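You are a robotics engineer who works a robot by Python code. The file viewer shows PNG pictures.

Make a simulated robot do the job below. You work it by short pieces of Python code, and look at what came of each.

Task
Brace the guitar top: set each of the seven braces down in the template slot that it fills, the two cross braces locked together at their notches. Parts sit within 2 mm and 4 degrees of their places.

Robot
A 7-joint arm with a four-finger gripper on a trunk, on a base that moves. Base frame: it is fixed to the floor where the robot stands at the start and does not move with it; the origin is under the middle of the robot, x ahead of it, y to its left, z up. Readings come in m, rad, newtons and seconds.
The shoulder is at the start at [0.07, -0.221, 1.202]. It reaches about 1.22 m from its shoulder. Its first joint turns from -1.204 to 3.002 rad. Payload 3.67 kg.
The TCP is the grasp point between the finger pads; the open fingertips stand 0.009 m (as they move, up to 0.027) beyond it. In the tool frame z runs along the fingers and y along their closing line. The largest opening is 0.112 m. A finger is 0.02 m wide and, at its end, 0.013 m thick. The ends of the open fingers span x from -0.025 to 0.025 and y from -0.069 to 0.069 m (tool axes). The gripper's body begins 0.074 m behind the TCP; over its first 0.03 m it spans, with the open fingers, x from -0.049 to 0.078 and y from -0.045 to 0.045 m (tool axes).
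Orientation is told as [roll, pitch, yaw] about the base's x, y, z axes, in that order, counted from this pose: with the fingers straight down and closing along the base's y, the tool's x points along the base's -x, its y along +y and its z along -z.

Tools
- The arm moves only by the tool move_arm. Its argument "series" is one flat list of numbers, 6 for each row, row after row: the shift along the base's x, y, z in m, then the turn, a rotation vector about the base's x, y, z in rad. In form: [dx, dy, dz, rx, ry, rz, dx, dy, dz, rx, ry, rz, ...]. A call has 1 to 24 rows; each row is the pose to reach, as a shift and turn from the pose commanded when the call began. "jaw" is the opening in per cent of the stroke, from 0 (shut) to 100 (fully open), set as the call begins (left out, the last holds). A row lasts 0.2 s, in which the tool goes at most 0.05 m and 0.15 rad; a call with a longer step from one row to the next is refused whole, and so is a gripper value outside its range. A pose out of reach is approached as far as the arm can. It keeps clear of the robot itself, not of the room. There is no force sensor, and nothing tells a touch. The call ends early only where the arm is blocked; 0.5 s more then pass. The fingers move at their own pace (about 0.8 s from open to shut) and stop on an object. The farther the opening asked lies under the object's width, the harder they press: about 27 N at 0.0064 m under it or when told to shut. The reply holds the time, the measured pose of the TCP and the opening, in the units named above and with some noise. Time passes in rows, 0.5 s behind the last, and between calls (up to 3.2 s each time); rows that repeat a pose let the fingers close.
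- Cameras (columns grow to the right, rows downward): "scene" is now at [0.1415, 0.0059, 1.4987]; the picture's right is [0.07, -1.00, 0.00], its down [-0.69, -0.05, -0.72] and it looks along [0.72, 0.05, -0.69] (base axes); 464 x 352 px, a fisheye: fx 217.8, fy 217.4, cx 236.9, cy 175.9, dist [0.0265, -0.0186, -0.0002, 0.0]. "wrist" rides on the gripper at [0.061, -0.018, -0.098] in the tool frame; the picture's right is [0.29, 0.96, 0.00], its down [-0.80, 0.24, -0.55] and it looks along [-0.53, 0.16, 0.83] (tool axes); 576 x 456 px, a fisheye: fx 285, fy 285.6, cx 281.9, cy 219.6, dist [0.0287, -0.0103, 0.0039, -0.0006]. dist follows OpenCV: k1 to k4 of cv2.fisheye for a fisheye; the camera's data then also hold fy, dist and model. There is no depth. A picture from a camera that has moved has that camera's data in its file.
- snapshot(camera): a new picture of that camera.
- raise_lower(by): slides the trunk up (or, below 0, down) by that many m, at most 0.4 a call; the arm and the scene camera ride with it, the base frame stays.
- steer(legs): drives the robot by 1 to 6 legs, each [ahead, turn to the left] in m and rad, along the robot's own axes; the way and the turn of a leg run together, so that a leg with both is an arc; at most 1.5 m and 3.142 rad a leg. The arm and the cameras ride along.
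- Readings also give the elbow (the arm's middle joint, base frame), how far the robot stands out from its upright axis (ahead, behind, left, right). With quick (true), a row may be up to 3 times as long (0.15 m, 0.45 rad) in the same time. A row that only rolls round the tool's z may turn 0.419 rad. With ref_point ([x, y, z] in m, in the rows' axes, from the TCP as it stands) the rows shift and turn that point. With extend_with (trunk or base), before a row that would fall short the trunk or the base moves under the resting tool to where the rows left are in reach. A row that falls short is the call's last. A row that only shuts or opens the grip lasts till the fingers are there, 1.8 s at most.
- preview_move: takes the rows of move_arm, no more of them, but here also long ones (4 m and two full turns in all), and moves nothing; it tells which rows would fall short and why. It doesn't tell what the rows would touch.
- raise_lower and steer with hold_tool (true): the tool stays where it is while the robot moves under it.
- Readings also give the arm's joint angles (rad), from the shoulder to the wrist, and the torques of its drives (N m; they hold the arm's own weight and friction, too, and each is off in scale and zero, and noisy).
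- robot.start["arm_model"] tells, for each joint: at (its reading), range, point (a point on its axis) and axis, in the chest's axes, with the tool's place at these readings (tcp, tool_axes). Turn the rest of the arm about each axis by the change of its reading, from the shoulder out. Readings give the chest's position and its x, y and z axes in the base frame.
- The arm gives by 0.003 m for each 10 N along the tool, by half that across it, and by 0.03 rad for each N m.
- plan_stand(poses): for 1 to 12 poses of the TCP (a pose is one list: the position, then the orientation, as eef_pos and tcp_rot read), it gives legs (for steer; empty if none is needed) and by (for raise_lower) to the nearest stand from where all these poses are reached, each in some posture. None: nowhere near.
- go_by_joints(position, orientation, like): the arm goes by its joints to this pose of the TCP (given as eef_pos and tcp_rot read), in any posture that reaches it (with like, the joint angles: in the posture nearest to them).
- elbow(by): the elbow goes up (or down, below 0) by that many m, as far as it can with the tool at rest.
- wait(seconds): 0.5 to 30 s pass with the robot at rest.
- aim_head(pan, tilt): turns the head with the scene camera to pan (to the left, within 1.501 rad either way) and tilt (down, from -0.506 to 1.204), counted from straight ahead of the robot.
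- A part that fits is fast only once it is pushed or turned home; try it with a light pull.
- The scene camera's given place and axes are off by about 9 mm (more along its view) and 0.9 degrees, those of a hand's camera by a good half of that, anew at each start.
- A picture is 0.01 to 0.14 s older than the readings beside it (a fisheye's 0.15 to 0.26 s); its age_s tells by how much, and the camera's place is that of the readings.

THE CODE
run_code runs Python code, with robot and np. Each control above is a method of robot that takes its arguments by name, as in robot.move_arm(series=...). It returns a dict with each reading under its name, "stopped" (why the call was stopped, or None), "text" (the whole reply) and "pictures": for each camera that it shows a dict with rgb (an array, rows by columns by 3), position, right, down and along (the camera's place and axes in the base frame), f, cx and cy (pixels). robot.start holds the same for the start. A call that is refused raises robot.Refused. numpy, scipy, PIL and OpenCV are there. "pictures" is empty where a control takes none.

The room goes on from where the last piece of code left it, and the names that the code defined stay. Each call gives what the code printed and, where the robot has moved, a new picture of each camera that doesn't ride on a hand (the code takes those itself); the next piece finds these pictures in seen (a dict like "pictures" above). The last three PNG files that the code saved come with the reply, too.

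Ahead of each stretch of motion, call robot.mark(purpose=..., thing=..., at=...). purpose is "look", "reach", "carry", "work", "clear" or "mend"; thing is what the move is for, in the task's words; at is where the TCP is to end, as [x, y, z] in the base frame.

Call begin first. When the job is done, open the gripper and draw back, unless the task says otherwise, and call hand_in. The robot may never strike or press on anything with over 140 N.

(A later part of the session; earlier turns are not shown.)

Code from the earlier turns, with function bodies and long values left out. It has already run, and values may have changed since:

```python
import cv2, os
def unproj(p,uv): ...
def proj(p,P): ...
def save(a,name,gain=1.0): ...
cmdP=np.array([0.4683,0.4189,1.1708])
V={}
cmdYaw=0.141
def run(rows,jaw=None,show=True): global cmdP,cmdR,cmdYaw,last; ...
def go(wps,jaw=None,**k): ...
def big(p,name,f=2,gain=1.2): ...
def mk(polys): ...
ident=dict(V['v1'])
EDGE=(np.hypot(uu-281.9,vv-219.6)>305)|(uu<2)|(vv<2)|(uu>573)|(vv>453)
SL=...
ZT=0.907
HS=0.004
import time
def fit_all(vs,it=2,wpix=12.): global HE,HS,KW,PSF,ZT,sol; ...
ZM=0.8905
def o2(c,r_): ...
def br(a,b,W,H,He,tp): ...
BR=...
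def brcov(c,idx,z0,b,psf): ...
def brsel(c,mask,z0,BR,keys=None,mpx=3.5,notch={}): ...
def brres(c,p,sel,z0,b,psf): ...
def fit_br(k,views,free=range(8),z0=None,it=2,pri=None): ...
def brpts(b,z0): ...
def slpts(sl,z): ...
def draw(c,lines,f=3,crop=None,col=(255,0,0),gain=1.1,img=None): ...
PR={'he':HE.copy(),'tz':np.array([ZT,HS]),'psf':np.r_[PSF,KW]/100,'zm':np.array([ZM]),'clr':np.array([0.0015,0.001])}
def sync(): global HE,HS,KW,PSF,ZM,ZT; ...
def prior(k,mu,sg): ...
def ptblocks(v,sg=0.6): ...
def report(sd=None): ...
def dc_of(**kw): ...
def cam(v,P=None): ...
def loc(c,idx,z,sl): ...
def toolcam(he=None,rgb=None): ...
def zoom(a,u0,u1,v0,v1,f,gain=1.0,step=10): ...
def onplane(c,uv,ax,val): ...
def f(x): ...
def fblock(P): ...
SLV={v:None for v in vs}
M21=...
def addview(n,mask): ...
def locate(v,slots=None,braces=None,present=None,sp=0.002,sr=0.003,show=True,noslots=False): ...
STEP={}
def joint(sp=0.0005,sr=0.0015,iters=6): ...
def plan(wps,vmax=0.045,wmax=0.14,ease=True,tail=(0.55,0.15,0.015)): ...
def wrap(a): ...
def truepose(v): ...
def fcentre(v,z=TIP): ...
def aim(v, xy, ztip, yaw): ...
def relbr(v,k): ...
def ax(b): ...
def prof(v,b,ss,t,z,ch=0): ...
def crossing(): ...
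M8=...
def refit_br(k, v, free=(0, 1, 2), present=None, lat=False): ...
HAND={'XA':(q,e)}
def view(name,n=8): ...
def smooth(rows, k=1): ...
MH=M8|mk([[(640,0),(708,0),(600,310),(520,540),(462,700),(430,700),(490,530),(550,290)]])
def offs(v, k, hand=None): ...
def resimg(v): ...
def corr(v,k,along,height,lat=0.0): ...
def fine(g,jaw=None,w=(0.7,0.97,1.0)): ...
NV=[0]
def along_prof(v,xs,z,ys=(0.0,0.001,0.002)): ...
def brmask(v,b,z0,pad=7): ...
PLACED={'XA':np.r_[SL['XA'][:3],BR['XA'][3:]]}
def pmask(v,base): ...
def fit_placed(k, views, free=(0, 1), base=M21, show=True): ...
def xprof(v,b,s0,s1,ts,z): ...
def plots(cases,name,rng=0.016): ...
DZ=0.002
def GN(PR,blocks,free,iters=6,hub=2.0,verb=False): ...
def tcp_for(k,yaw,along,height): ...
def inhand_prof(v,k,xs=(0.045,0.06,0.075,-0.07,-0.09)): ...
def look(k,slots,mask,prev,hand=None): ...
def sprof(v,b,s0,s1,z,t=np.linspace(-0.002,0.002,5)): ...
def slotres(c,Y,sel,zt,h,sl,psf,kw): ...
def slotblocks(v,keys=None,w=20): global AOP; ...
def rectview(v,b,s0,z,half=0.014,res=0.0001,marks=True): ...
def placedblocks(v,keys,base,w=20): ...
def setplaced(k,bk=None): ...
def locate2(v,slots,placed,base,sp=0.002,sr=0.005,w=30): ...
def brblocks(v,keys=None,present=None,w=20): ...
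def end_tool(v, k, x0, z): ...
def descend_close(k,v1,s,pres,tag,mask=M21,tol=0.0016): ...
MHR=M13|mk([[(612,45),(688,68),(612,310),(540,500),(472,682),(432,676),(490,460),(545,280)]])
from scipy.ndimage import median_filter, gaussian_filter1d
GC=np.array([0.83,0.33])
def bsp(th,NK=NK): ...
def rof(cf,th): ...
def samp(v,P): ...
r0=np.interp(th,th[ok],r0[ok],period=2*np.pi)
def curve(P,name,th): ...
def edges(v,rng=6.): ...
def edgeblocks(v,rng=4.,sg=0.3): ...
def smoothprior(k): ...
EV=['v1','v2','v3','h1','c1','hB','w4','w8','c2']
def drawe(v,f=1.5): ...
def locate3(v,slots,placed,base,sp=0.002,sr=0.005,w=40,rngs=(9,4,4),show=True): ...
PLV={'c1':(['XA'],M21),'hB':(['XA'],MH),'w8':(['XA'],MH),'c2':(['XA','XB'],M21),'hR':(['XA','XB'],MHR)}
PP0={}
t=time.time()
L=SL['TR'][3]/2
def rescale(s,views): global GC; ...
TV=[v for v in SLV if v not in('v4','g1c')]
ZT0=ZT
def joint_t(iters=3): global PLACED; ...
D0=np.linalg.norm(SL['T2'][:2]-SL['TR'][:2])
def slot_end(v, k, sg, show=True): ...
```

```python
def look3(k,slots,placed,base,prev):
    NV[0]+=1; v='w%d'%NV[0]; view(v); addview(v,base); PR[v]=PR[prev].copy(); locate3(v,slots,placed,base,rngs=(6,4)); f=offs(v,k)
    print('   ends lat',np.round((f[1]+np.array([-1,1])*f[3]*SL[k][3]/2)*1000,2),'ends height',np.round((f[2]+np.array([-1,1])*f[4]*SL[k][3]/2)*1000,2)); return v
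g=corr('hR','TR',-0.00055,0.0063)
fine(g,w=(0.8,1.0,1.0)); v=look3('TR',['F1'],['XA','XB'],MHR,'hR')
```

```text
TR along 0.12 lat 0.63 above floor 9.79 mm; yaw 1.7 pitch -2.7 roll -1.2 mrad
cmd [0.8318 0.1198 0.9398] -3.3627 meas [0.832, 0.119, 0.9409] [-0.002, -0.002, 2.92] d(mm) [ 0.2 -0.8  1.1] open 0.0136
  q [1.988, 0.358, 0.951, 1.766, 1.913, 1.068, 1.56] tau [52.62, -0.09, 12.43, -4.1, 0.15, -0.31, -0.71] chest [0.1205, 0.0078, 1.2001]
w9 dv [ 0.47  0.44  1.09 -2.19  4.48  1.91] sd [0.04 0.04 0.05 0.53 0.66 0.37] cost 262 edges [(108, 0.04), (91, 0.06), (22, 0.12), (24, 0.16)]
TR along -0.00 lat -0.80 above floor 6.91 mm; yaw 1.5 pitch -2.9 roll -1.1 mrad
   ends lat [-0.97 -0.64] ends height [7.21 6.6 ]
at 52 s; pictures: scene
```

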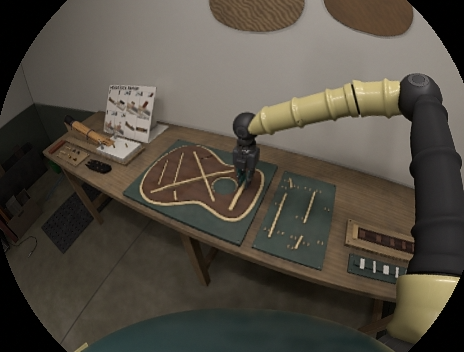

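```python
o,e,n=ax(SL['TR'])
g=np.r_[cmdP+0.0005*n-0.0004*e-np.array([0,0,0.0008]),cmdYaw]
fine(g,w=(1.0,1.0)); v=look3('TR',['F1'],['XA','XB'],MHR,v)
```

```text
cmd [0.8315 0.1204 0.939 ] -3.3627 meas [0.8317, 0.1213, 0.9406] [-0.002, -0.002, 2.92] d(mm) [0.2 0.9 1.6] open 0.0136
  q [1.988, 0.356, 0.951, 1.77, 1.911, 1.065, 1.566] tau [53.62, 0.08, 11.29, -3.46, 0.04, -0.22, -0.5] chest [0.1205, 0.0081, 1.2001]
w10 dv [ 0.15 -1.38  0.92 -2.17  3.34  1.41] sd [0.04 0.04 0.04 0.52 0.66 0.37] cost 272 edges [(110, 0.05), (91, 0.08), (24, 0.13), (26, 0.15)]
TR along -0.67 lat -0.45 above floor 6.40 mm; yaw 1.0 pitch -1.8 roll -0.9 mrad
   ends lat [-0.55 -0.34] ends height [6.59 6.22]
at 52 s; pictures: scene
```

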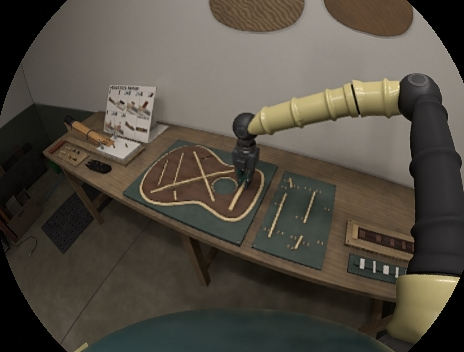

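```python
a=np.r_[cmdP,cmdYaw]; c_=np.r_[0.0004*n+0.0001*e,0]
run([a+c_+[0,0,-0.0003,0],a+c_+[0,0,-0.0015,0],a+c_+[0,0,-0.004,0],a+c_+[0,0,-0.0062,0],a+c_+[0,0,-0.0066,0]])
v=look3('TR',['F1'],['XA','XB'],MHR,v)
```

```text
cmd [0.8317 0.1208 0.9324] -3.3627 meas [0.8308, 0.12, 0.9346] [-0.001, -0.002, 2.92] d(mm) [-0.9 -0.8  2.2] open 0.0136
  q [1.972, 0.358, 0.958, 1.765, 1.897, 1.07, 1.569] tau [49.14, -0.07, 10.67, -3.5, -0.18, -0.36, -0.51] chest [0.1206, 0.008, 1.2003]
w11 dv [ 1.29  0.52  1.21 -2.09  4.84  1.52] sd [0.04 0.05 0.05 0.62 0.77 0.38] cost 279 edges [(102, 0.06), (87, 0.1), (22, 0.11), (23, 0.23)]
TR along -0.62 lat 0.14 above floor 0.73 mm; yaw 1.1 pitch -3.3 roll -2.1 mrad
   ends lat [0.02 0.26] ends height [1.08 0.39]
at 53 s; pictures: scene
```

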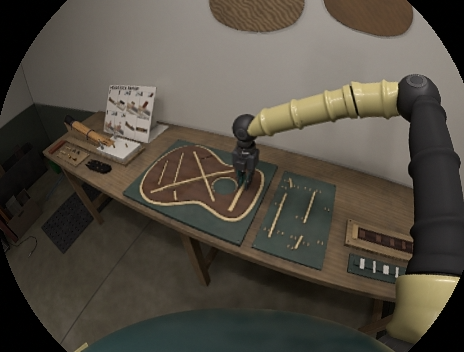

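```python
setplaced('TR'); o,e,n=ax(SL['TR']); PR['pTR'][:2]-=0.0006*e[:2]
PRES=['T1','T2','Fn','Ff']
def leave_to(k,s,unload,jaw=21,thing='',left=''):
    b=BR[k]; o,e,n=ax(b); G=o+s*e; yw=cmdYaw+wrap(b[2]-np.pi-cmdYaw)
    robot.mark(purpose='clear',thing=left,at=[float(cmdP[0]),float(cmdP[1]),0.962])
    a=np.r_[cmdP,cmdYaw]; dirn=G[:2]-cmdP[:2]; dirn/=np.linalg.norm(dirn)
    first=[a+[0,0,unload,0],a+[0,0,unload+0.006,0],a+[0,0,unload+0.02,0]]
    return G,yw,first,dirn
def transfer(k,s,unload,thing,left,jaw=21):
    global cmdP
    G,yw,first,dirn=leave_to(k,s,unload,jaw,thing,left)
    robot.mark(purpose='reach',thing=thing,at=[float(G[0]),float(G[1]),float(ZM+0.032)])
    keep=cmdP.copy(); cmdP=first[-1][:3].copy(); dy=yw-cmdYaw
    rows=smooth(plan([(cmdP[0]+0.02*dirn[0],cmdP[1]+0.02*dirn[1],0.968,cmdYaw+0.06*dy),(G[0]-0.018*dirn[0],G[1]-0.018*dirn[1],0.964,yw-0.04*dy),(G[0],G[1],ZM+0.052,yw)],vmax=[0.035,0.047,0.02])); cmdP=keep
    return run(np.vstack([first,rows]),jaw=jaw)
transfer('T1',0.025,0.0015,'long tone bar','wide brace')
def locmat(v,pres,show=True):
    for rep in range(3):
        bl=[prior(v,[0.0005,0.0015,-0.0012,0.004,0.001,0.001],[0.003,0.003,0.0005,0.003,0.003,0.005])]+brblocks(v,pres,pres,w=30)
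        c,sd=GN(PR,bl,[v],iters=10); sync()
    print(v,'dv',np.round(PR[v]*1000,2),'sd',np.round(sd[v]*1000,2),'cost',round(c))
view('gT1'); addview('gT1',M21); PR['gT1'][:3]=[0.0005,0.0015,-0.001]; locmat('gT1',PRES); relbr('gT1','T1')
save(draw(cam('gT1'),[l for k in PRES for l in brpts(BR[k],ZM)],2),'a.png')
```

```text
cmd [ 0.7536 -0.0201  0.942 ] -3.3629 meas [0.7523, -0.0218, 0.9424] [-0.002, -0.002, 2.92] d(mm) [-1.3 -1.7  0.4] open 0.0237
  q [2.105, 0.623, 0.843, 2.094, 1.787, 1.033, 1.618] tau [46.13, -7.01, 12.08, -2.25, 0.06, -0.33, -0.49] chest [0.1208, 0.008, 1.2001]
gT1 dv [ 1.71  1.52 -0.33 -0.5   2.41  0.74] sd [0.1  0.05 0.16 1.47 0.99 0.39] cost 743
T1 bottom centre in tool (mm) [-25.23  -0.07  52.19] dir y,z (mrad) [ 0.4 -4.2]
at 56 s; pictures: scene, a.png
```

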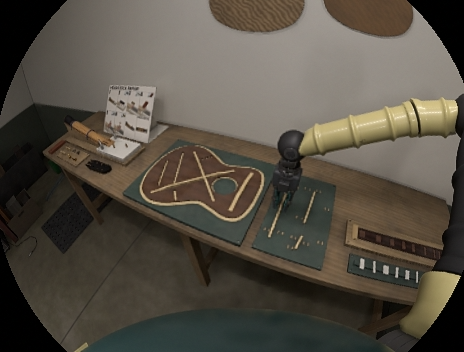

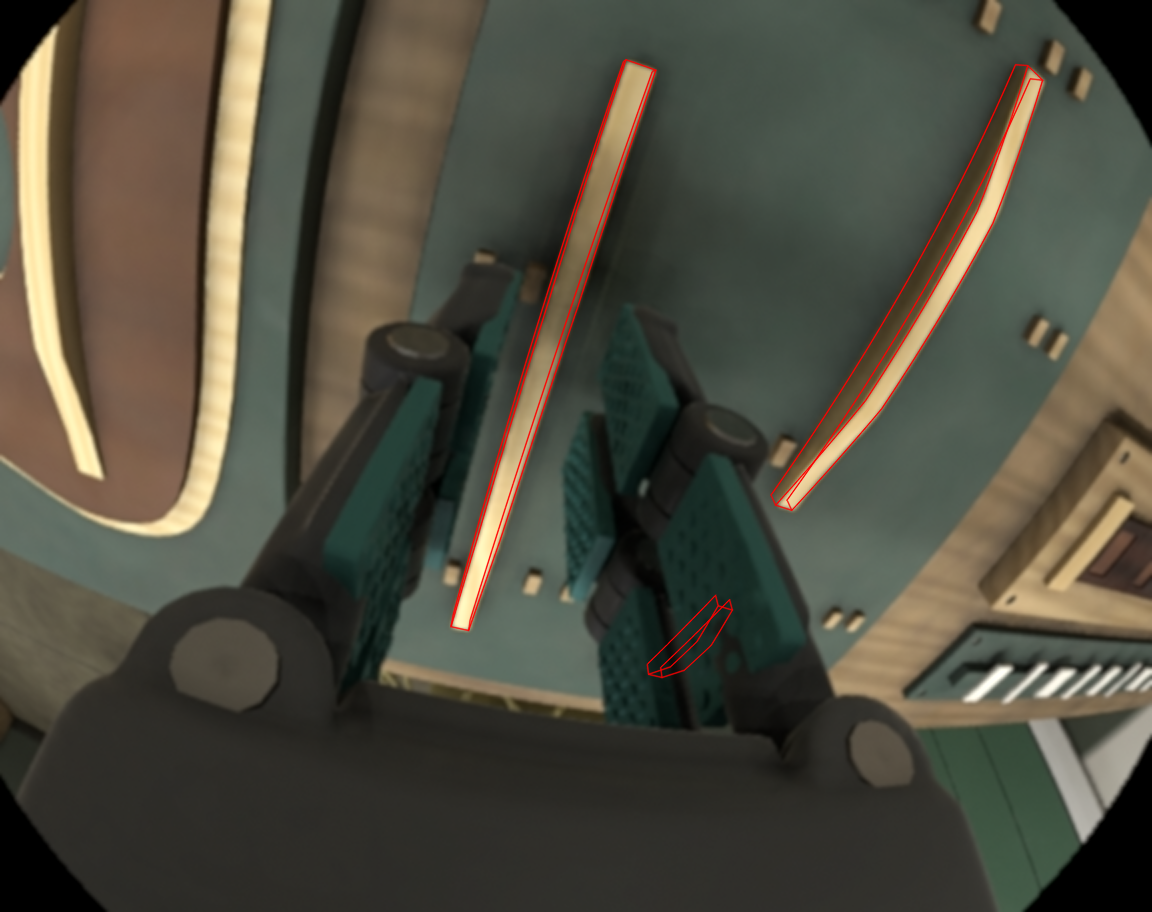

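```python
def descend_close(k,v1,s,pres,tag,mask=M21,tol=0.0018,tipz=0.0052):
    b=BR[k]; o,e,n=ax(b); G=o+s*e
    g=aim(v1,G[:2],ZM+tipz,b[2]+np.pi); go([g],vmax=0.014)
    v2=tag+'2'; view(v2); addview(v2,mask); PR[v2]=PR[v1].copy(); locmat(v2,pres); q,e_=relbr(v2,k)
    save(draw(cam(v2),[l for j in pres for l in brpts(BR[j],ZM)],2),'a.png')
    if abs(q[1])<tol and 0.0305<q[2]<0.034:
        run([np.r_[cmdP,cmdYaw]],jaw=0); v3=tag+'3'; view(v3); addview(v3,M8); big(V[v3],'b.png')
        HAND[k]=(np.array([q[0],0,q[2]+DZ]),np.array([1,0,e_[2]]))
        ze=q[2]-b[6]; L=b[3]/2
        print('ends before',[round(float(end_tool(v2,k,q[0]+sg*L,ze+e_[2]*sg*L))*1000,2) for sg in (1,-1)],'after',[round(float(end_tool(v3,k,q[0]+sg*L,ze+e_[2]*sg*L))*1000,2) for sg in (1,-1)])
    else: print('NOT CLOSED')
descend_close('T1','gT1',0.025,PRES,'gT')
print(inhand_prof('gT3','T1',(0.04,0.055,0.07,-0.06,-0.08,-0.1,-0.12)))
```

```text
cmd [ 0.7533 -0.0199  0.9221] -3.3633 meas [0.7532, -0.021, 0.924] [-0.002, -0.001, 2.919] d(mm) [-0.1 -1.1  1.9] open 0.0237
  q [2.068, 0.62, 0.838, 2.091, 1.747, 1.018, 1.635] tau [46.91, -5.79, 12.09, -1.79, 0.1, -0.29, -0.45] chest [0.1214, 0.0085, 1.2036]
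gT2 dv [-0.45  1.56 -1.83  1.39  1.78  1.67] sd [0.08 0.03 0.15 1.35 0.88 0.37] cost 910
T1 bottom centre in tool (mm) [-23.94   0.52  32.25] dir y,z (mrad) [ 0.4 -3. ]
cmd [ 0.7533 -0.0199  0.9221] -3.3633 meas [0.7532, -0.0205, 0.9238] [-0.002, -0.003, 2.919] d(mm) [-0.1 -0.6  1.7] open 0.0073
  q [2.068, 0.618, 0.838, 2.091, 1.747, 1.016, 1.637] tau [47.15, -5.72, 12.92, -1.43, -0.02, -0.35, -0.36] chest [0.1214, 0.0085, 1.2036]
ends before [78.88, -127.7] after [78.37, -128.74]
[[40.0, -3.68, 3.58], [55.0, -3.68, 3.56], [70.0, -3.57, 3.71], [-60.0, -0.76, 3.46], [-80.0, -4.07, 3.41], [-100.0, -4.12, 3.32], [-120.0, -3.97, 3.36]]
at 58 s; pictures: scene, a.png, b.png
```

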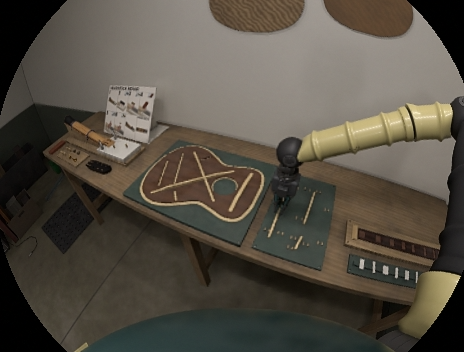

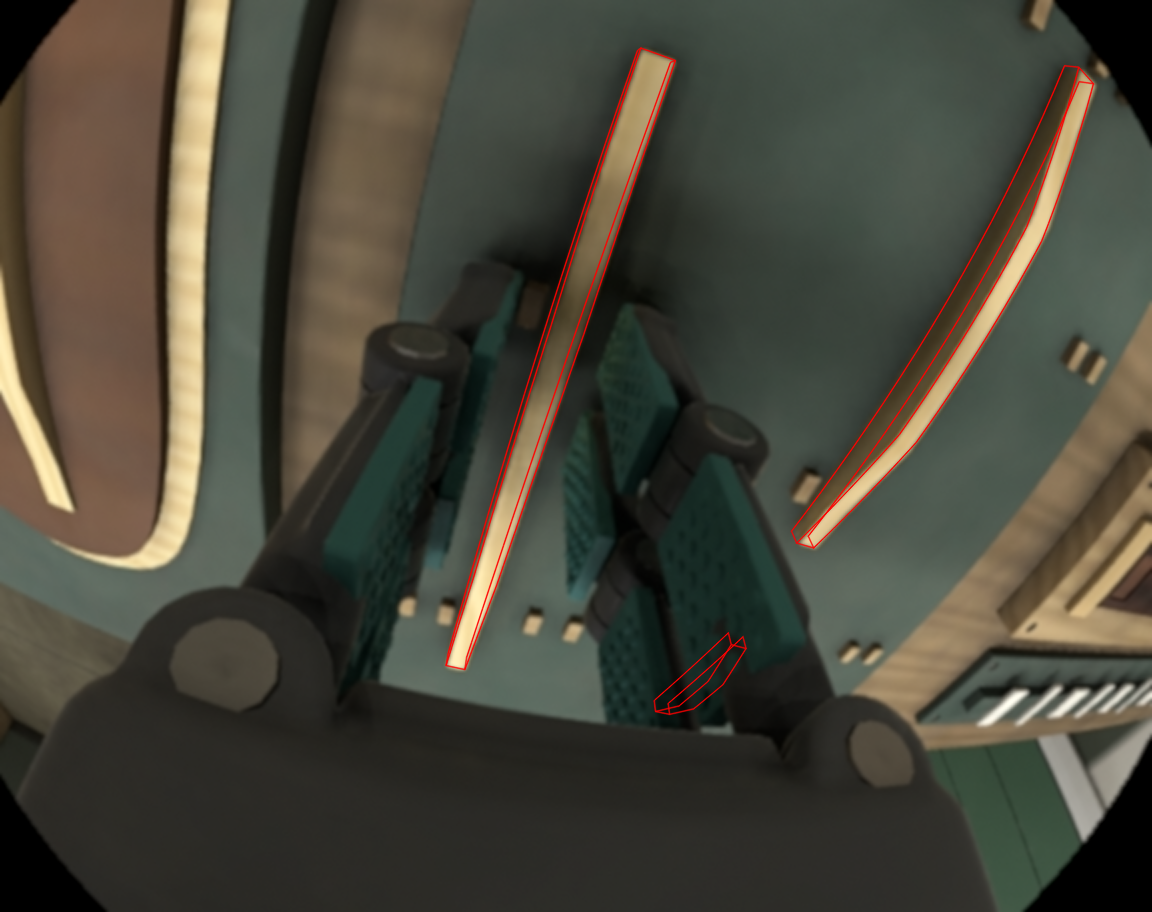

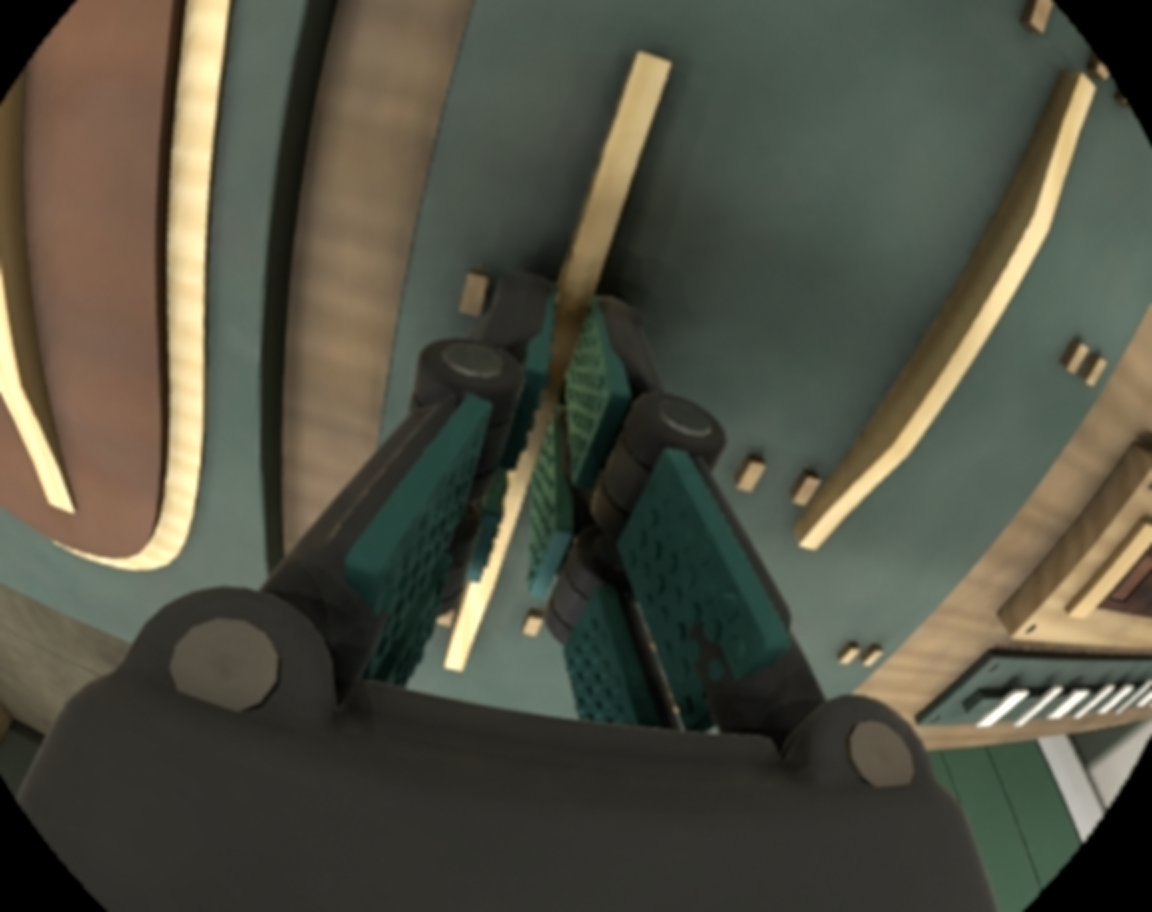

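```python
HAND['T1']=(np.array([-0.0245,-0.00018,0.0343]),np.array([1,0.0019,-0.003]))
def carry(k,sk,yw,along,thing,comp=(0.0006,-0.001,-0.0005),dyaw=0.0,h=0.008):
    HAND[sk]=HAND[k]
    T=tcp_for(sk,yw,along,h)+comp; yw=yw+dyaw
    robot.mark(purpose='carry',thing=thing,at=[float(T[0]),float(T[1]),float(T[2]-h)])
    dirn=T[:2]-cmdP[:2]; dirn/=np.linalg.norm(dirn); dy=yw-cmdYaw
    rows=smooth(plan([(cmdP[0],cmdP[1],0.948,cmdYaw),(cmdP[0]+0.035*dirn[0],cmdP[1]+0.035*dirn[1],0.97,cmdYaw+0.05*dy),(T[0]-0.012*dirn[0],T[1]-0.012*dirn[1],0.968,yw-0.01*dy),(T[0],T[1],T[2]+0.012,yw),(*T,yw)],vmax=[0.022,0.04,0.046,0.02,0.012]))
    ser=np.array([np.r_[w[:3]-cmdP,0,0,w[3]-cmdYaw] for w in rows]); 
    if len(rows)<=24: print(robot.preview_move(series=[float(x) for x in ser.ravel()])['text'][:300])
    return run(rows)
for v in ('h1','w4','c1','v1'): slot_end(v,'T1',-1)
for v in ('v1','v2','c1'): slot_end(v,'T1',1)
carry('T1','T1',SL['T1'][2]-np.pi,0.0,'long tone bar',dyaw=0.001)
MHT=M8|mk([[(632,42),(678,60),(600,310),(520,540),(466,678),(438,672),(490,530),(550,290)]])
view('hT'); addview('hT',MHT); PR['hT'][:3]=[-0.0005,0.001,0.001]
locate3('hT',['T2','F1','F2'],['XA','XB'],MHT); offs('hT','T1')
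im=draw(cam('hT'),[l for k in SL for l in slpts(SL[k],ZT)],2,col=(0,255,0),img=drawe('hT',2)); save(im,'a.png')
```

```text
h1 T1 -1 end beyond model -0.19 mm, k=-0.19
w4 T1 -1 end beyond model -0.59 mm, k=-0.21
c1 T1 -1 end beyond model -0.25 mm, k=-0.39
v1 T1 -1 end beyond model -0.16 mm, k=-0.37
v1 T1 1 end beyond model -0.70 mm, k=1.13
v2 T1 1 end beyond model -0.65 mm, k=0.82
c1 T1 1 end beyond model -0.51 mm, k=1.58
every row is in reach
cmd [0.916  0.4216 0.9421] -2.933 meas [0.9168, 0.4214, 0.9431] [-0.003, -0.001, -2.931] d(mm) [ 0.8 -0.2  1. ] open 0.0073
  q [1.735, -0.208, 1.131, 0.89, 2.011, 1.316, 0.937] tau [61.62, 5.2, 10.11, -5.83, 0.06, -0.33, -0.48] chest [0.1212, 0.0089, 1.2032]
hT dv [-0.91  0.38  1.53  2.03  6.33  3.35] sd [0.04 0.03 0.03 0.33 0.32 0.28] cost 2091 edges [(188, 0.27), (179, 0.11)]
T1 along 0.04 lat -0.83 above floor 10.25 mm; yaw 4.4 pitch -3.8 roll 6.3 mrad
at 61 s; pictures: scene, a.png
```

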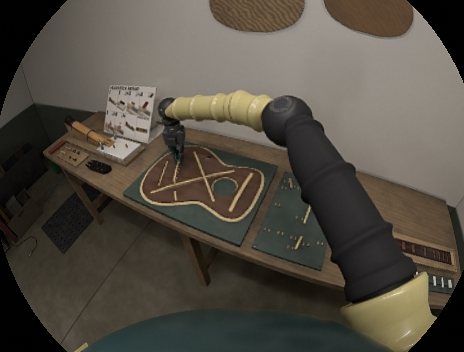

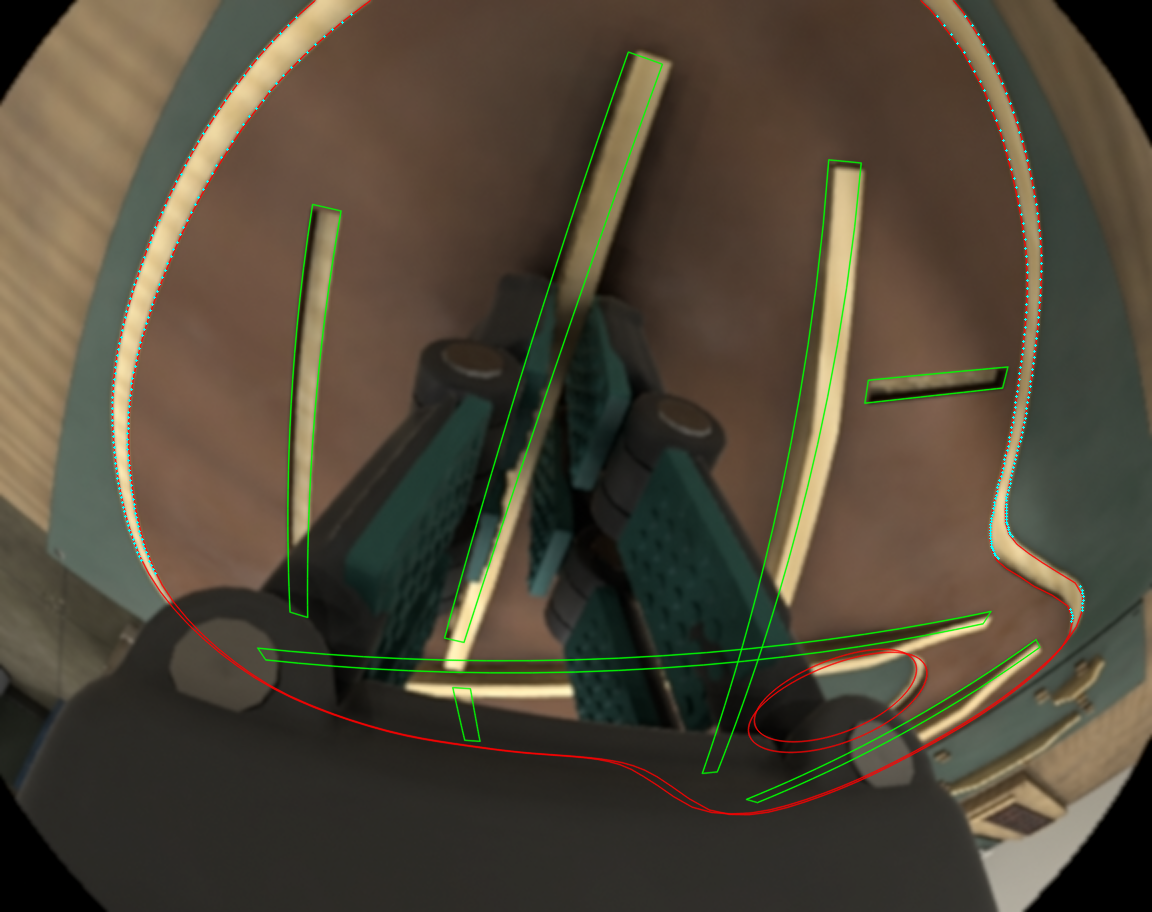

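```python
SLV['hT']=['T2','F2']; PLV['hT']=(['XA','XB'],MHT)
PLV['hR']=(['XA','XB'],MHR)
for k,Lk in (('XA',0.3445),('XB',0.3158)):
    b=PR['p'+k].copy(); b[3]=Lk; b[6]=0.002; PR['p'+k]=b
keepTR=PR['pTR'].copy()
joint_t(4); joint_t(3); print(np.round(PR['hT']*1000,1)); offs('hT','T1'); offs('w11','TR')
for v in ('h1','w4','c1','v1'): slot_end(v,'T1',-1)
for v in ('v1','v2','c1'): slot_end(v,'T1',1)
L=SL['T1'][3]/2
save(np.vstack([np.hstack([rectview(v,SL['T1'],-L,ZT,0.01) for v in ('c1','h1','v1','w4','hB','w8')]),np.hstack([rectview(v,SL['T1'],L,ZT,0.01) for v in ('c1','h1','v1','v2','w4','hT')]),np.hstack([rectview(v,SL['XB'],SL['XB'][3]/2,ZT,0.01) for v in ('c1','h1','v1','v2','w4','hT')])]),'a.png')
```

```text
cost 12538.956996687773 ZT [0.90525 0.00502]
 slot XA [0.8144 0.3231] -57.68 [346.2    9.29]
 slot XB [0.867  0.3007] 32.43 [316.14   9.07]
 slot T1 [0.8916 0.4176] 11.86 [206.57   8.01]
 slot T2 [0.8468 0.4737] 11.13 [162.91   7.93]
 slot F1 [0.7336 0.3676] 27.47 [53.76  8.01]
 slot F2 [0.9712 0.3143] -52.89 [53.99  7.89]
 slot TR [0.8049 0.1266] -12.7 [211.02  14.26]
 placed XA along -1.04 lat -0.41 yaw -0.3 [346.37   8.39  11.5    1.78  78.38]
 placed XB along -1.20 lat 0.11 yaw -0.8 [314.85   8.51  11.1    0.67  73.87]
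 placed TR along -0.71 lat 0.04 yaw 0.5 [210.74  13.3   12.     2.39  62.59]
cost 12501.59518917327 ZT [0.90525 0.00502]
 slot XA [0.8144 0.323 ] -57.68 [346.2    9.28]
 slot XB [0.8669 0.3006] 32.43 [316.14   9.07]
 slot T1 [0.8916 0.4176] 11.86 [206.57   8.01]
 slot T2 [0.8468 0.4736] 11.13 [162.9    7.93]
 slot F1 [0.7335 0.3675] 27.47 [53.76  8.01]
 slot F2 [0.9711 0.3143] -52.89 [53.99  7.88]
 slot TR [0.8048 0.1265] -12.7 [211.02  14.26]
 placed XA along -1.40 lat -0.40 yaw -0.3 [346.96   8.38  11.51   1.76  78.68]
 placed XB along -1.26 lat 0.10 yaw -1.3 [314.89   8.52  11.08   0.57  73.9 ]
 placed TR along -0.68 lat 0.13 yaw 0.4 [210.74  13.3   12.     2.39  62.59]
[-0.8  0.6  1.2 -0.6  5.3  2.1]
T1 along 0.09 lat -0.53 above floor 9.91 mm; yaw 3.8 pitch -3.3 roll 3.5 mrad
TR along -0.70 lat 0.26 above floor 0.75 mm; yaw 1.6 pitch -3.3 roll -2.1 mrad
h1 T1 -1 end beyond model -0.20 mm, k=-0.19
w4 T1 -1 end beyond model -0.59 mm, k=-0.21
c1 T1 -1 end beyond model -0.19 mm, k=-0.39
v1 T1 -1 end beyond model -0.12 mm, k=-0.37
v1 T1 1 end beyond model -0.63 mm, k=1.13
v2 T1 1 end beyond model -0.63 mm, k=0.82
c1 T1 1 end beyond model -0.52 mm, k=1.58
at 61 s; pictures: a.png
```

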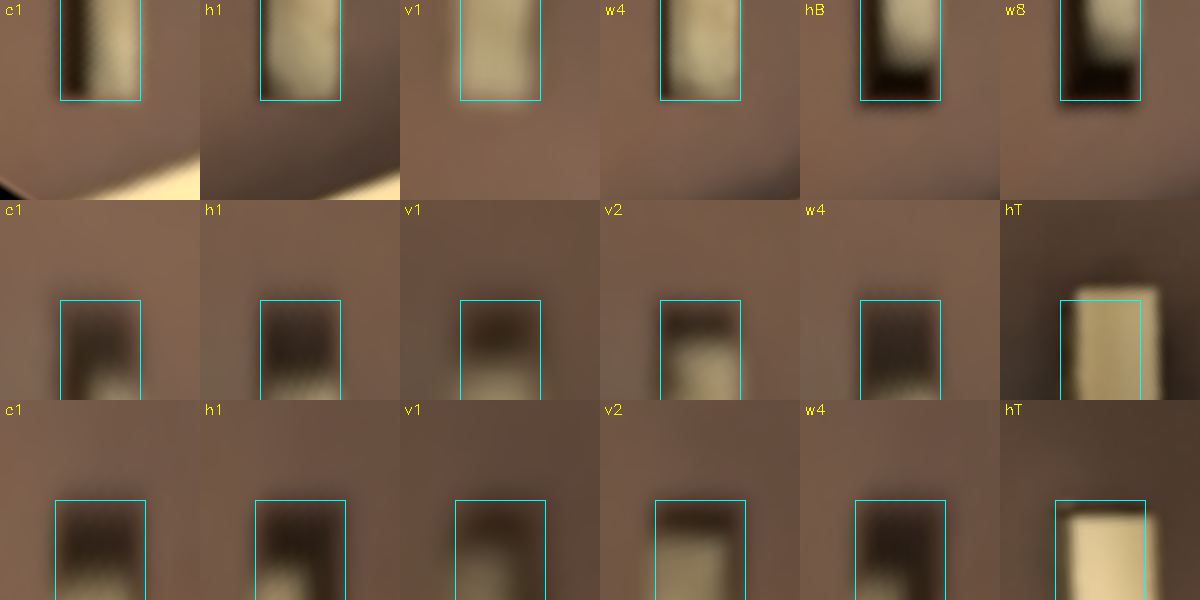

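```python
o,e,n=ax(SL['T1'])
g=np.r_[cmdP+0.00035*n-0.00025*e-np.array([0,0,0.0036]),cmdYaw-0.0055]
fine(g,w=(0.85,1.0,1.0)); v=look3('T1',['T2','F2'],['XA','XB'],MHT,'hT'); print(inhand_prof(v,'T1',(0.04,0.055,0.07,-0.1,-0.12)))
```

```text
cmd [0.9157 0.4219 0.9385] -2.9385 meas [0.9163, 0.4209, 0.9386] [-0.004, -0.003, -2.941] d(mm) [ 0.6 -1.   0.1] open 0.0073
  q [1.731, -0.208, 1.127, 0.892, 2.007, 1.312, 0.948] tau [59.93, 4.26, 10.57, -6.01, 0.15, -0.23, -0.48] chest [0.1214, 0.0089, 1.2032]
w12 dv [-0.18  1.32  1.   -1.53  2.25  1.7 ] sd [0.04 0.03 0.03 0.32 0.33 0.28] cost 938 edges [(185, 0.07), (179, 0.08)]
T1 along 0.30 lat -0.10 above floor 5.20 mm; yaw -6.6 pitch -2.5 roll 3.0 mrad
   ends lat [ 0.58 -0.79] ends height [5.46 4.94]
[[40.0, -3.92, 3.59], [55.0, -3.81, 3.59], [70.0, -3.49, 3.73], [-100.0, -4.01, 3.3], [-120.0, -3.94, 3.32]]
at 62 s; pictures: scene
```

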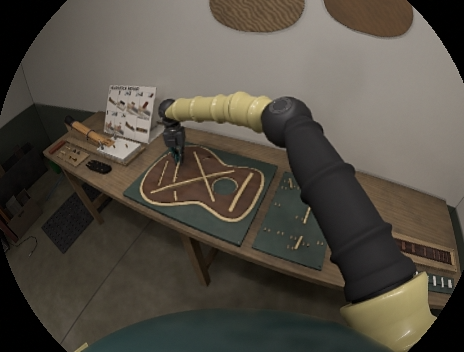

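```python
g=np.r_[cmdP+0.0001*n-0.0004*e-np.array([0,0,0.0002]),cmdYaw+0.0045]
fine(g,w=(1.0,1.0)); v=look3('T1',['T2','F2'],['XA','XB'],MHT,v)
```

```text
cmd [0.9153 0.4219 0.9383] -2.934 meas [0.9166, 0.421, 0.9384] [-0.004, -0.004, -2.934] d(mm) [ 1.3 -0.9  0.1] open 0.0073
  q [1.73, -0.209, 1.129, 0.888, 2.009, 1.314, 0.939] tau [60.7, 4.12, 10.2, -6.0, -0.06, -0.33, -0.64] chest [0.1214, 0.009, 1.2032]
w13 dv [-1.21  1.03  1.06 -1.54  1.82 -4.25] sd [0.04 0.03 0.03 0.31 0.32 0.28] cost 957 edges [(184, 0.06), (177, 0.09)]
T1 along -0.47 lat -0.17 above floor 5.08 mm; yaw -5.6 pitch -3.1 roll 2.9 mrad
   ends lat [ 0.4  -0.75] ends height [5.4  4.76]
at 63 s; pictures: scene
```

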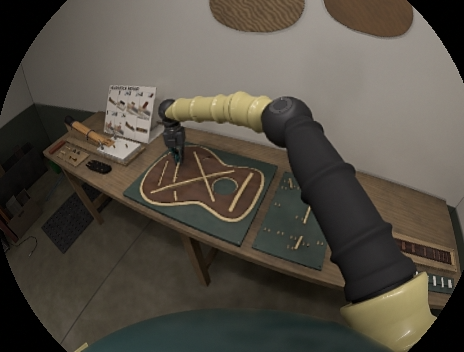

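```python
g=np.r_[cmdP+0.0002*n+0.0001*e,cmdYaw+0.0048]
fine(g,w=(1.0,1.0)); v=look3('T1',['T2','F2'],['XA','XB'],MHT,v)
```

```text
cmd [0.9154 0.4221 0.9383] -2.9292 meas [0.9166, 0.421, 0.9384] [-0.004, -0.004, -2.934] d(mm) [ 1.2 -1.1  0.1] open 0.0073
  q [1.73, -0.209, 1.129, 0.888, 2.009, 1.314, 0.937] tau [60.47, 4.17, 9.41, -5.41, -0.01, -0.35, -0.55] chest [0.1214, 0.009, 1.2032]
w14 dv [-1.04  1.17  0.86 -1.27  3.12  2.72] sd [0.04 0.03 0.03 0.31 0.32 0.27] cost 997 edges [(185, 0.08), (178, 0.08)]
T1 along -0.32 lat -0.22 above floor 4.90 mm; yaw 1.4 pitch -4.3 roll 3.4 mrad
   ends lat [-0.37 -0.08] ends height [5.35 4.46]
at 63 s; pictures: scene
```

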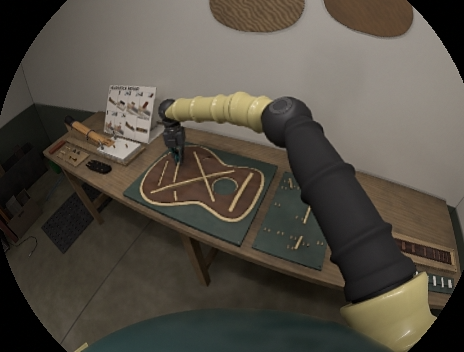

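```python
a=np.r_[cmdP,cmdYaw]; c_=np.r_[0.0002*n,0]
run([a+c_+[0,0,-0.001,0],a+c_+[0,0,-0.003,0],a+c_+[0,0,-0.0052,0],a+c_+[0,0,-0.0058,0]])
v=look3('T1',['T2','F2'],['XA','XB'],MHT,v); print(inhand_prof(v,'T1',(0.04,0.055,0.07,-0.1,-0.12))); big(V[v],'a.png')
```

```text
cmd [0.9153 0.4223 0.9325] -2.9292 meas [0.9157, 0.4219, 0.9346] [0.002, 0.0, -2.933] d(mm) [ 0.4 -0.4  2.1] open 0.0073
  q [1.726, -0.213, 1.124, 0.887, 2.002, 1.311, 0.939] tau [59.53, 4.62, 8.82, -5.44, -0.21, -0.11, -0.82] chest [0.1198, 0.0096, 1.2026]
w15 dv [-0.36  0.42 -0.78  4.56  7.21  2.5 ] sd [0.04 0.03 0.03 0.3  0.31 0.27] cost 1044 edges [(184, 0.07), (173, 0.1)]
T1 along -0.46 lat -0.03 above floor -0.56 mm; yaw 2.2 pitch -3.1 roll 3.9 mrad
   ends lat [-0.26  0.19] ends height [-0.24 -0.88]
[[40.0, -3.57, 3.58], [55.0, -3.52, 3.59], [70.0, -3.4, 3.71], [-100.0, -3.94, 3.27], [-120.0, -3.86, 3.24]]
at 64 s; pictures: scene, a.png
```

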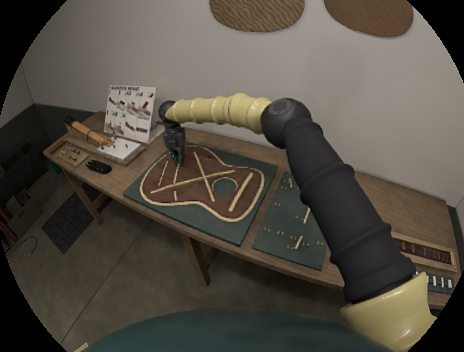

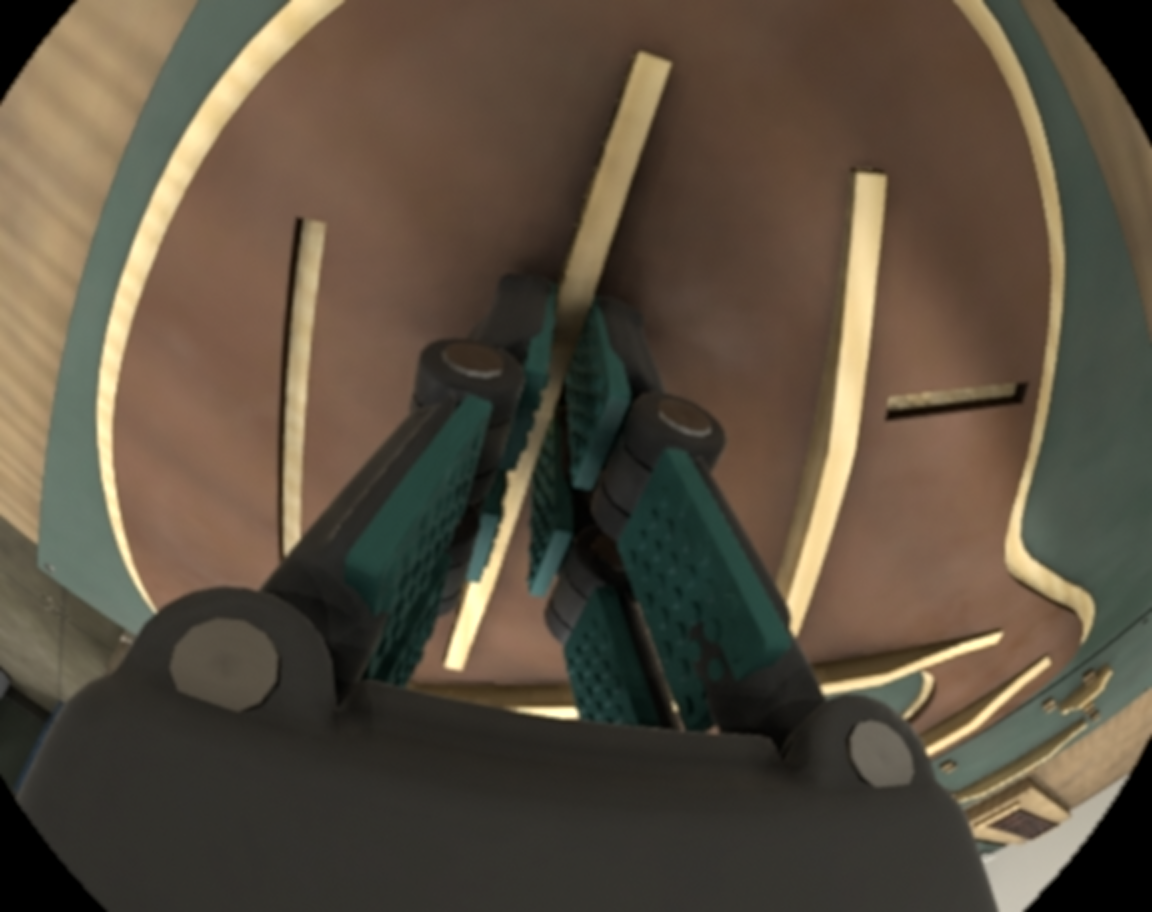

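```python
setplaced('T1'); PR['pT1'][:2]-=0.0004*e[:2]
PRES=['T2','Fn','Ff']
transfer('T2',0.004,0.0012,'short tone bar','long tone bar')
view('gU1'); addview('gU1',M21); PR['gU1'][:3]=[0.0005,0.0015,-0.001]; locmat('gU1',PRES); relbr('gU1','T2')
save(draw(cam('gU1'),[l for k in PRES for l in brpts(BR[k],ZM)],2),'a.png')
```

```text
cmd [ 0.784 -0.129  0.942] -3.4235 meas [0.784, -0.1294, 0.943] [0.0, 0.004, 2.862] d(mm) [ 0.  -0.4  1. ] open 0.0233
  q [2.136, 0.829, 0.784, 2.084, 1.745, 1.098, 1.482] tau [42.86, -12.43, 12.5, -2.27, 0.07, -0.29, -0.55] chest [0.1206, 0.0073, 1.2011]
gU1 dv [ 0.76  0.07 -1.1   7.01  3.95  1.78] sd [0.07 0.12 0.14 2.53 0.84 0.37] cost 544
T2 bottom centre in tool (mm) [-4.74  0.15 51.92] dir y,z (mrad) [ 4.1 -1.8]
at 69 s; pictures: scene, a.png
```

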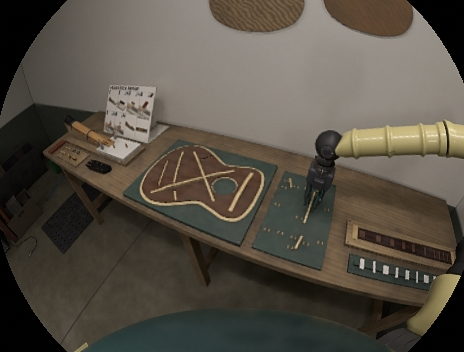

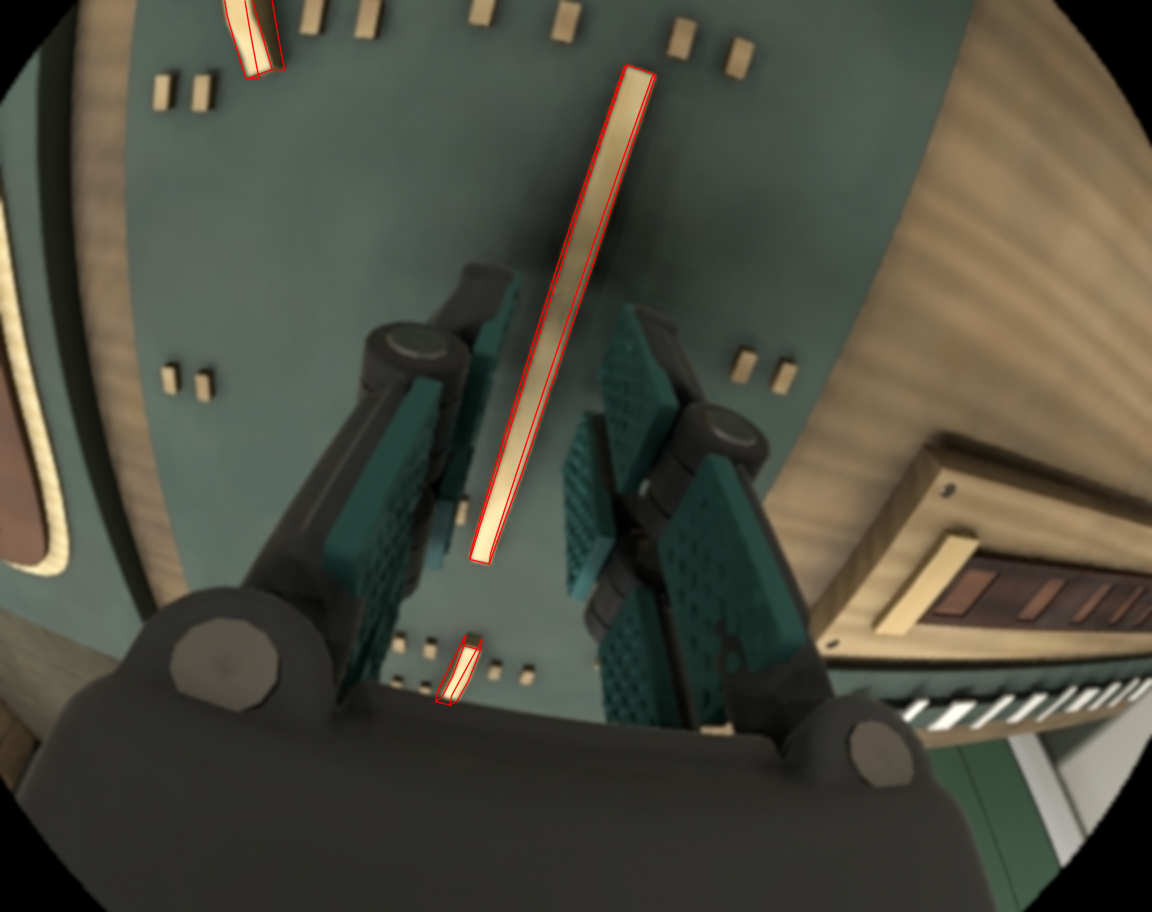

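```python
descend_close('T2','gU1',0.004,PRES,'gU',tipz=0.0053)
print(inhand_prof('gU3','T2',(0.04,0.055,0.07,-0.065,-0.072,-0.08)))
for v in ('v1','hB','w8'): slot_end(v,'T2',-1)
for v in ('v1','v2','h1','w4','hT'): slot_end(v,'T2',1)
L=SL['T2'][3]/2
save(np.vstack([np.hstack([rectview(v,SL['T2'],-L,ZT,0.01) for v in ('v1','hB','w5','w6','w8')]),np.hstack([rectview(v,SL['T2'],L,ZT,0.01) for v in ('h1','v1','v2','hT','w15')])]),'c.png')
```

```text
cmd [ 0.7832 -0.1288  0.9224] -3.4276 meas [0.7842, -0.129, 0.923] [0.002, 0.001, 2.854] d(mm) [ 1.  -0.2  0.6] open 0.0233
  q [2.11, 0.819, 0.77, 2.08, 1.719, 1.07, 1.506] tau [43.55, -11.04, 12.41, -1.13, -0.03, -0.34, -0.41] chest [0.1208, 0.0072, 1.2011]
gU2 dv [ 0.39  0.22 -0.44  6.95  0.51  1.57] sd [0.06 0.07 0.13 2.37 1.01 0.39] cost 832
T2 bottom centre in tool (mm) [-4.47  0.52 32.57] dir y,z (mrad) [-4.1 -1.4]
cmd [ 0.7832 -0.1288  0.9224] -3.4276 meas [0.7831, -0.1297, 0.9228] [0.001, 0.001, 2.854] d(mm) [-0.1 -0.9  0.4] open 0.0072
  q [2.11, 0.82, 0.77, 2.082, 1.721, 1.072, 1.504] tau [43.58, -11.56, 12.29, -1.45, -0.2, -0.38, -0.5] chest [0.1207, 0.0073, 1.2011]
ends before [76.74, -85.96] after [76.47, -86.7]
[[40.0, -3.52, 3.76], [55.0, -3.48, 3.75], [70.0, -3.26, 3.91], [-65.0, -0.44, 3.1], [-72.0, -0.41, 3.0], [-80.0, -4.27, 3.07]]
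v1 T2 -1 end beyond model -0.49 mm, k=-0.33
hB T2 -1 end beyond model -0.10 mm, k=0.86
w8 T2 -1 end beyond model nan mm, k=0.99
v1 T2 1 end beyond model -0.19 mm, k=0.93
v2 T2 1 end beyond model -0.16 mm, k=0.59
h1 T2 1 end beyond model 0.17 mm, k=1.25
w4 T2 1 end beyond model 0.31 mm, k=1.40
hT T2 1 end beyond model -0.65 mm, k=-0.29
at 71 s; pictures: scene, a.png, b.png, c.png
```

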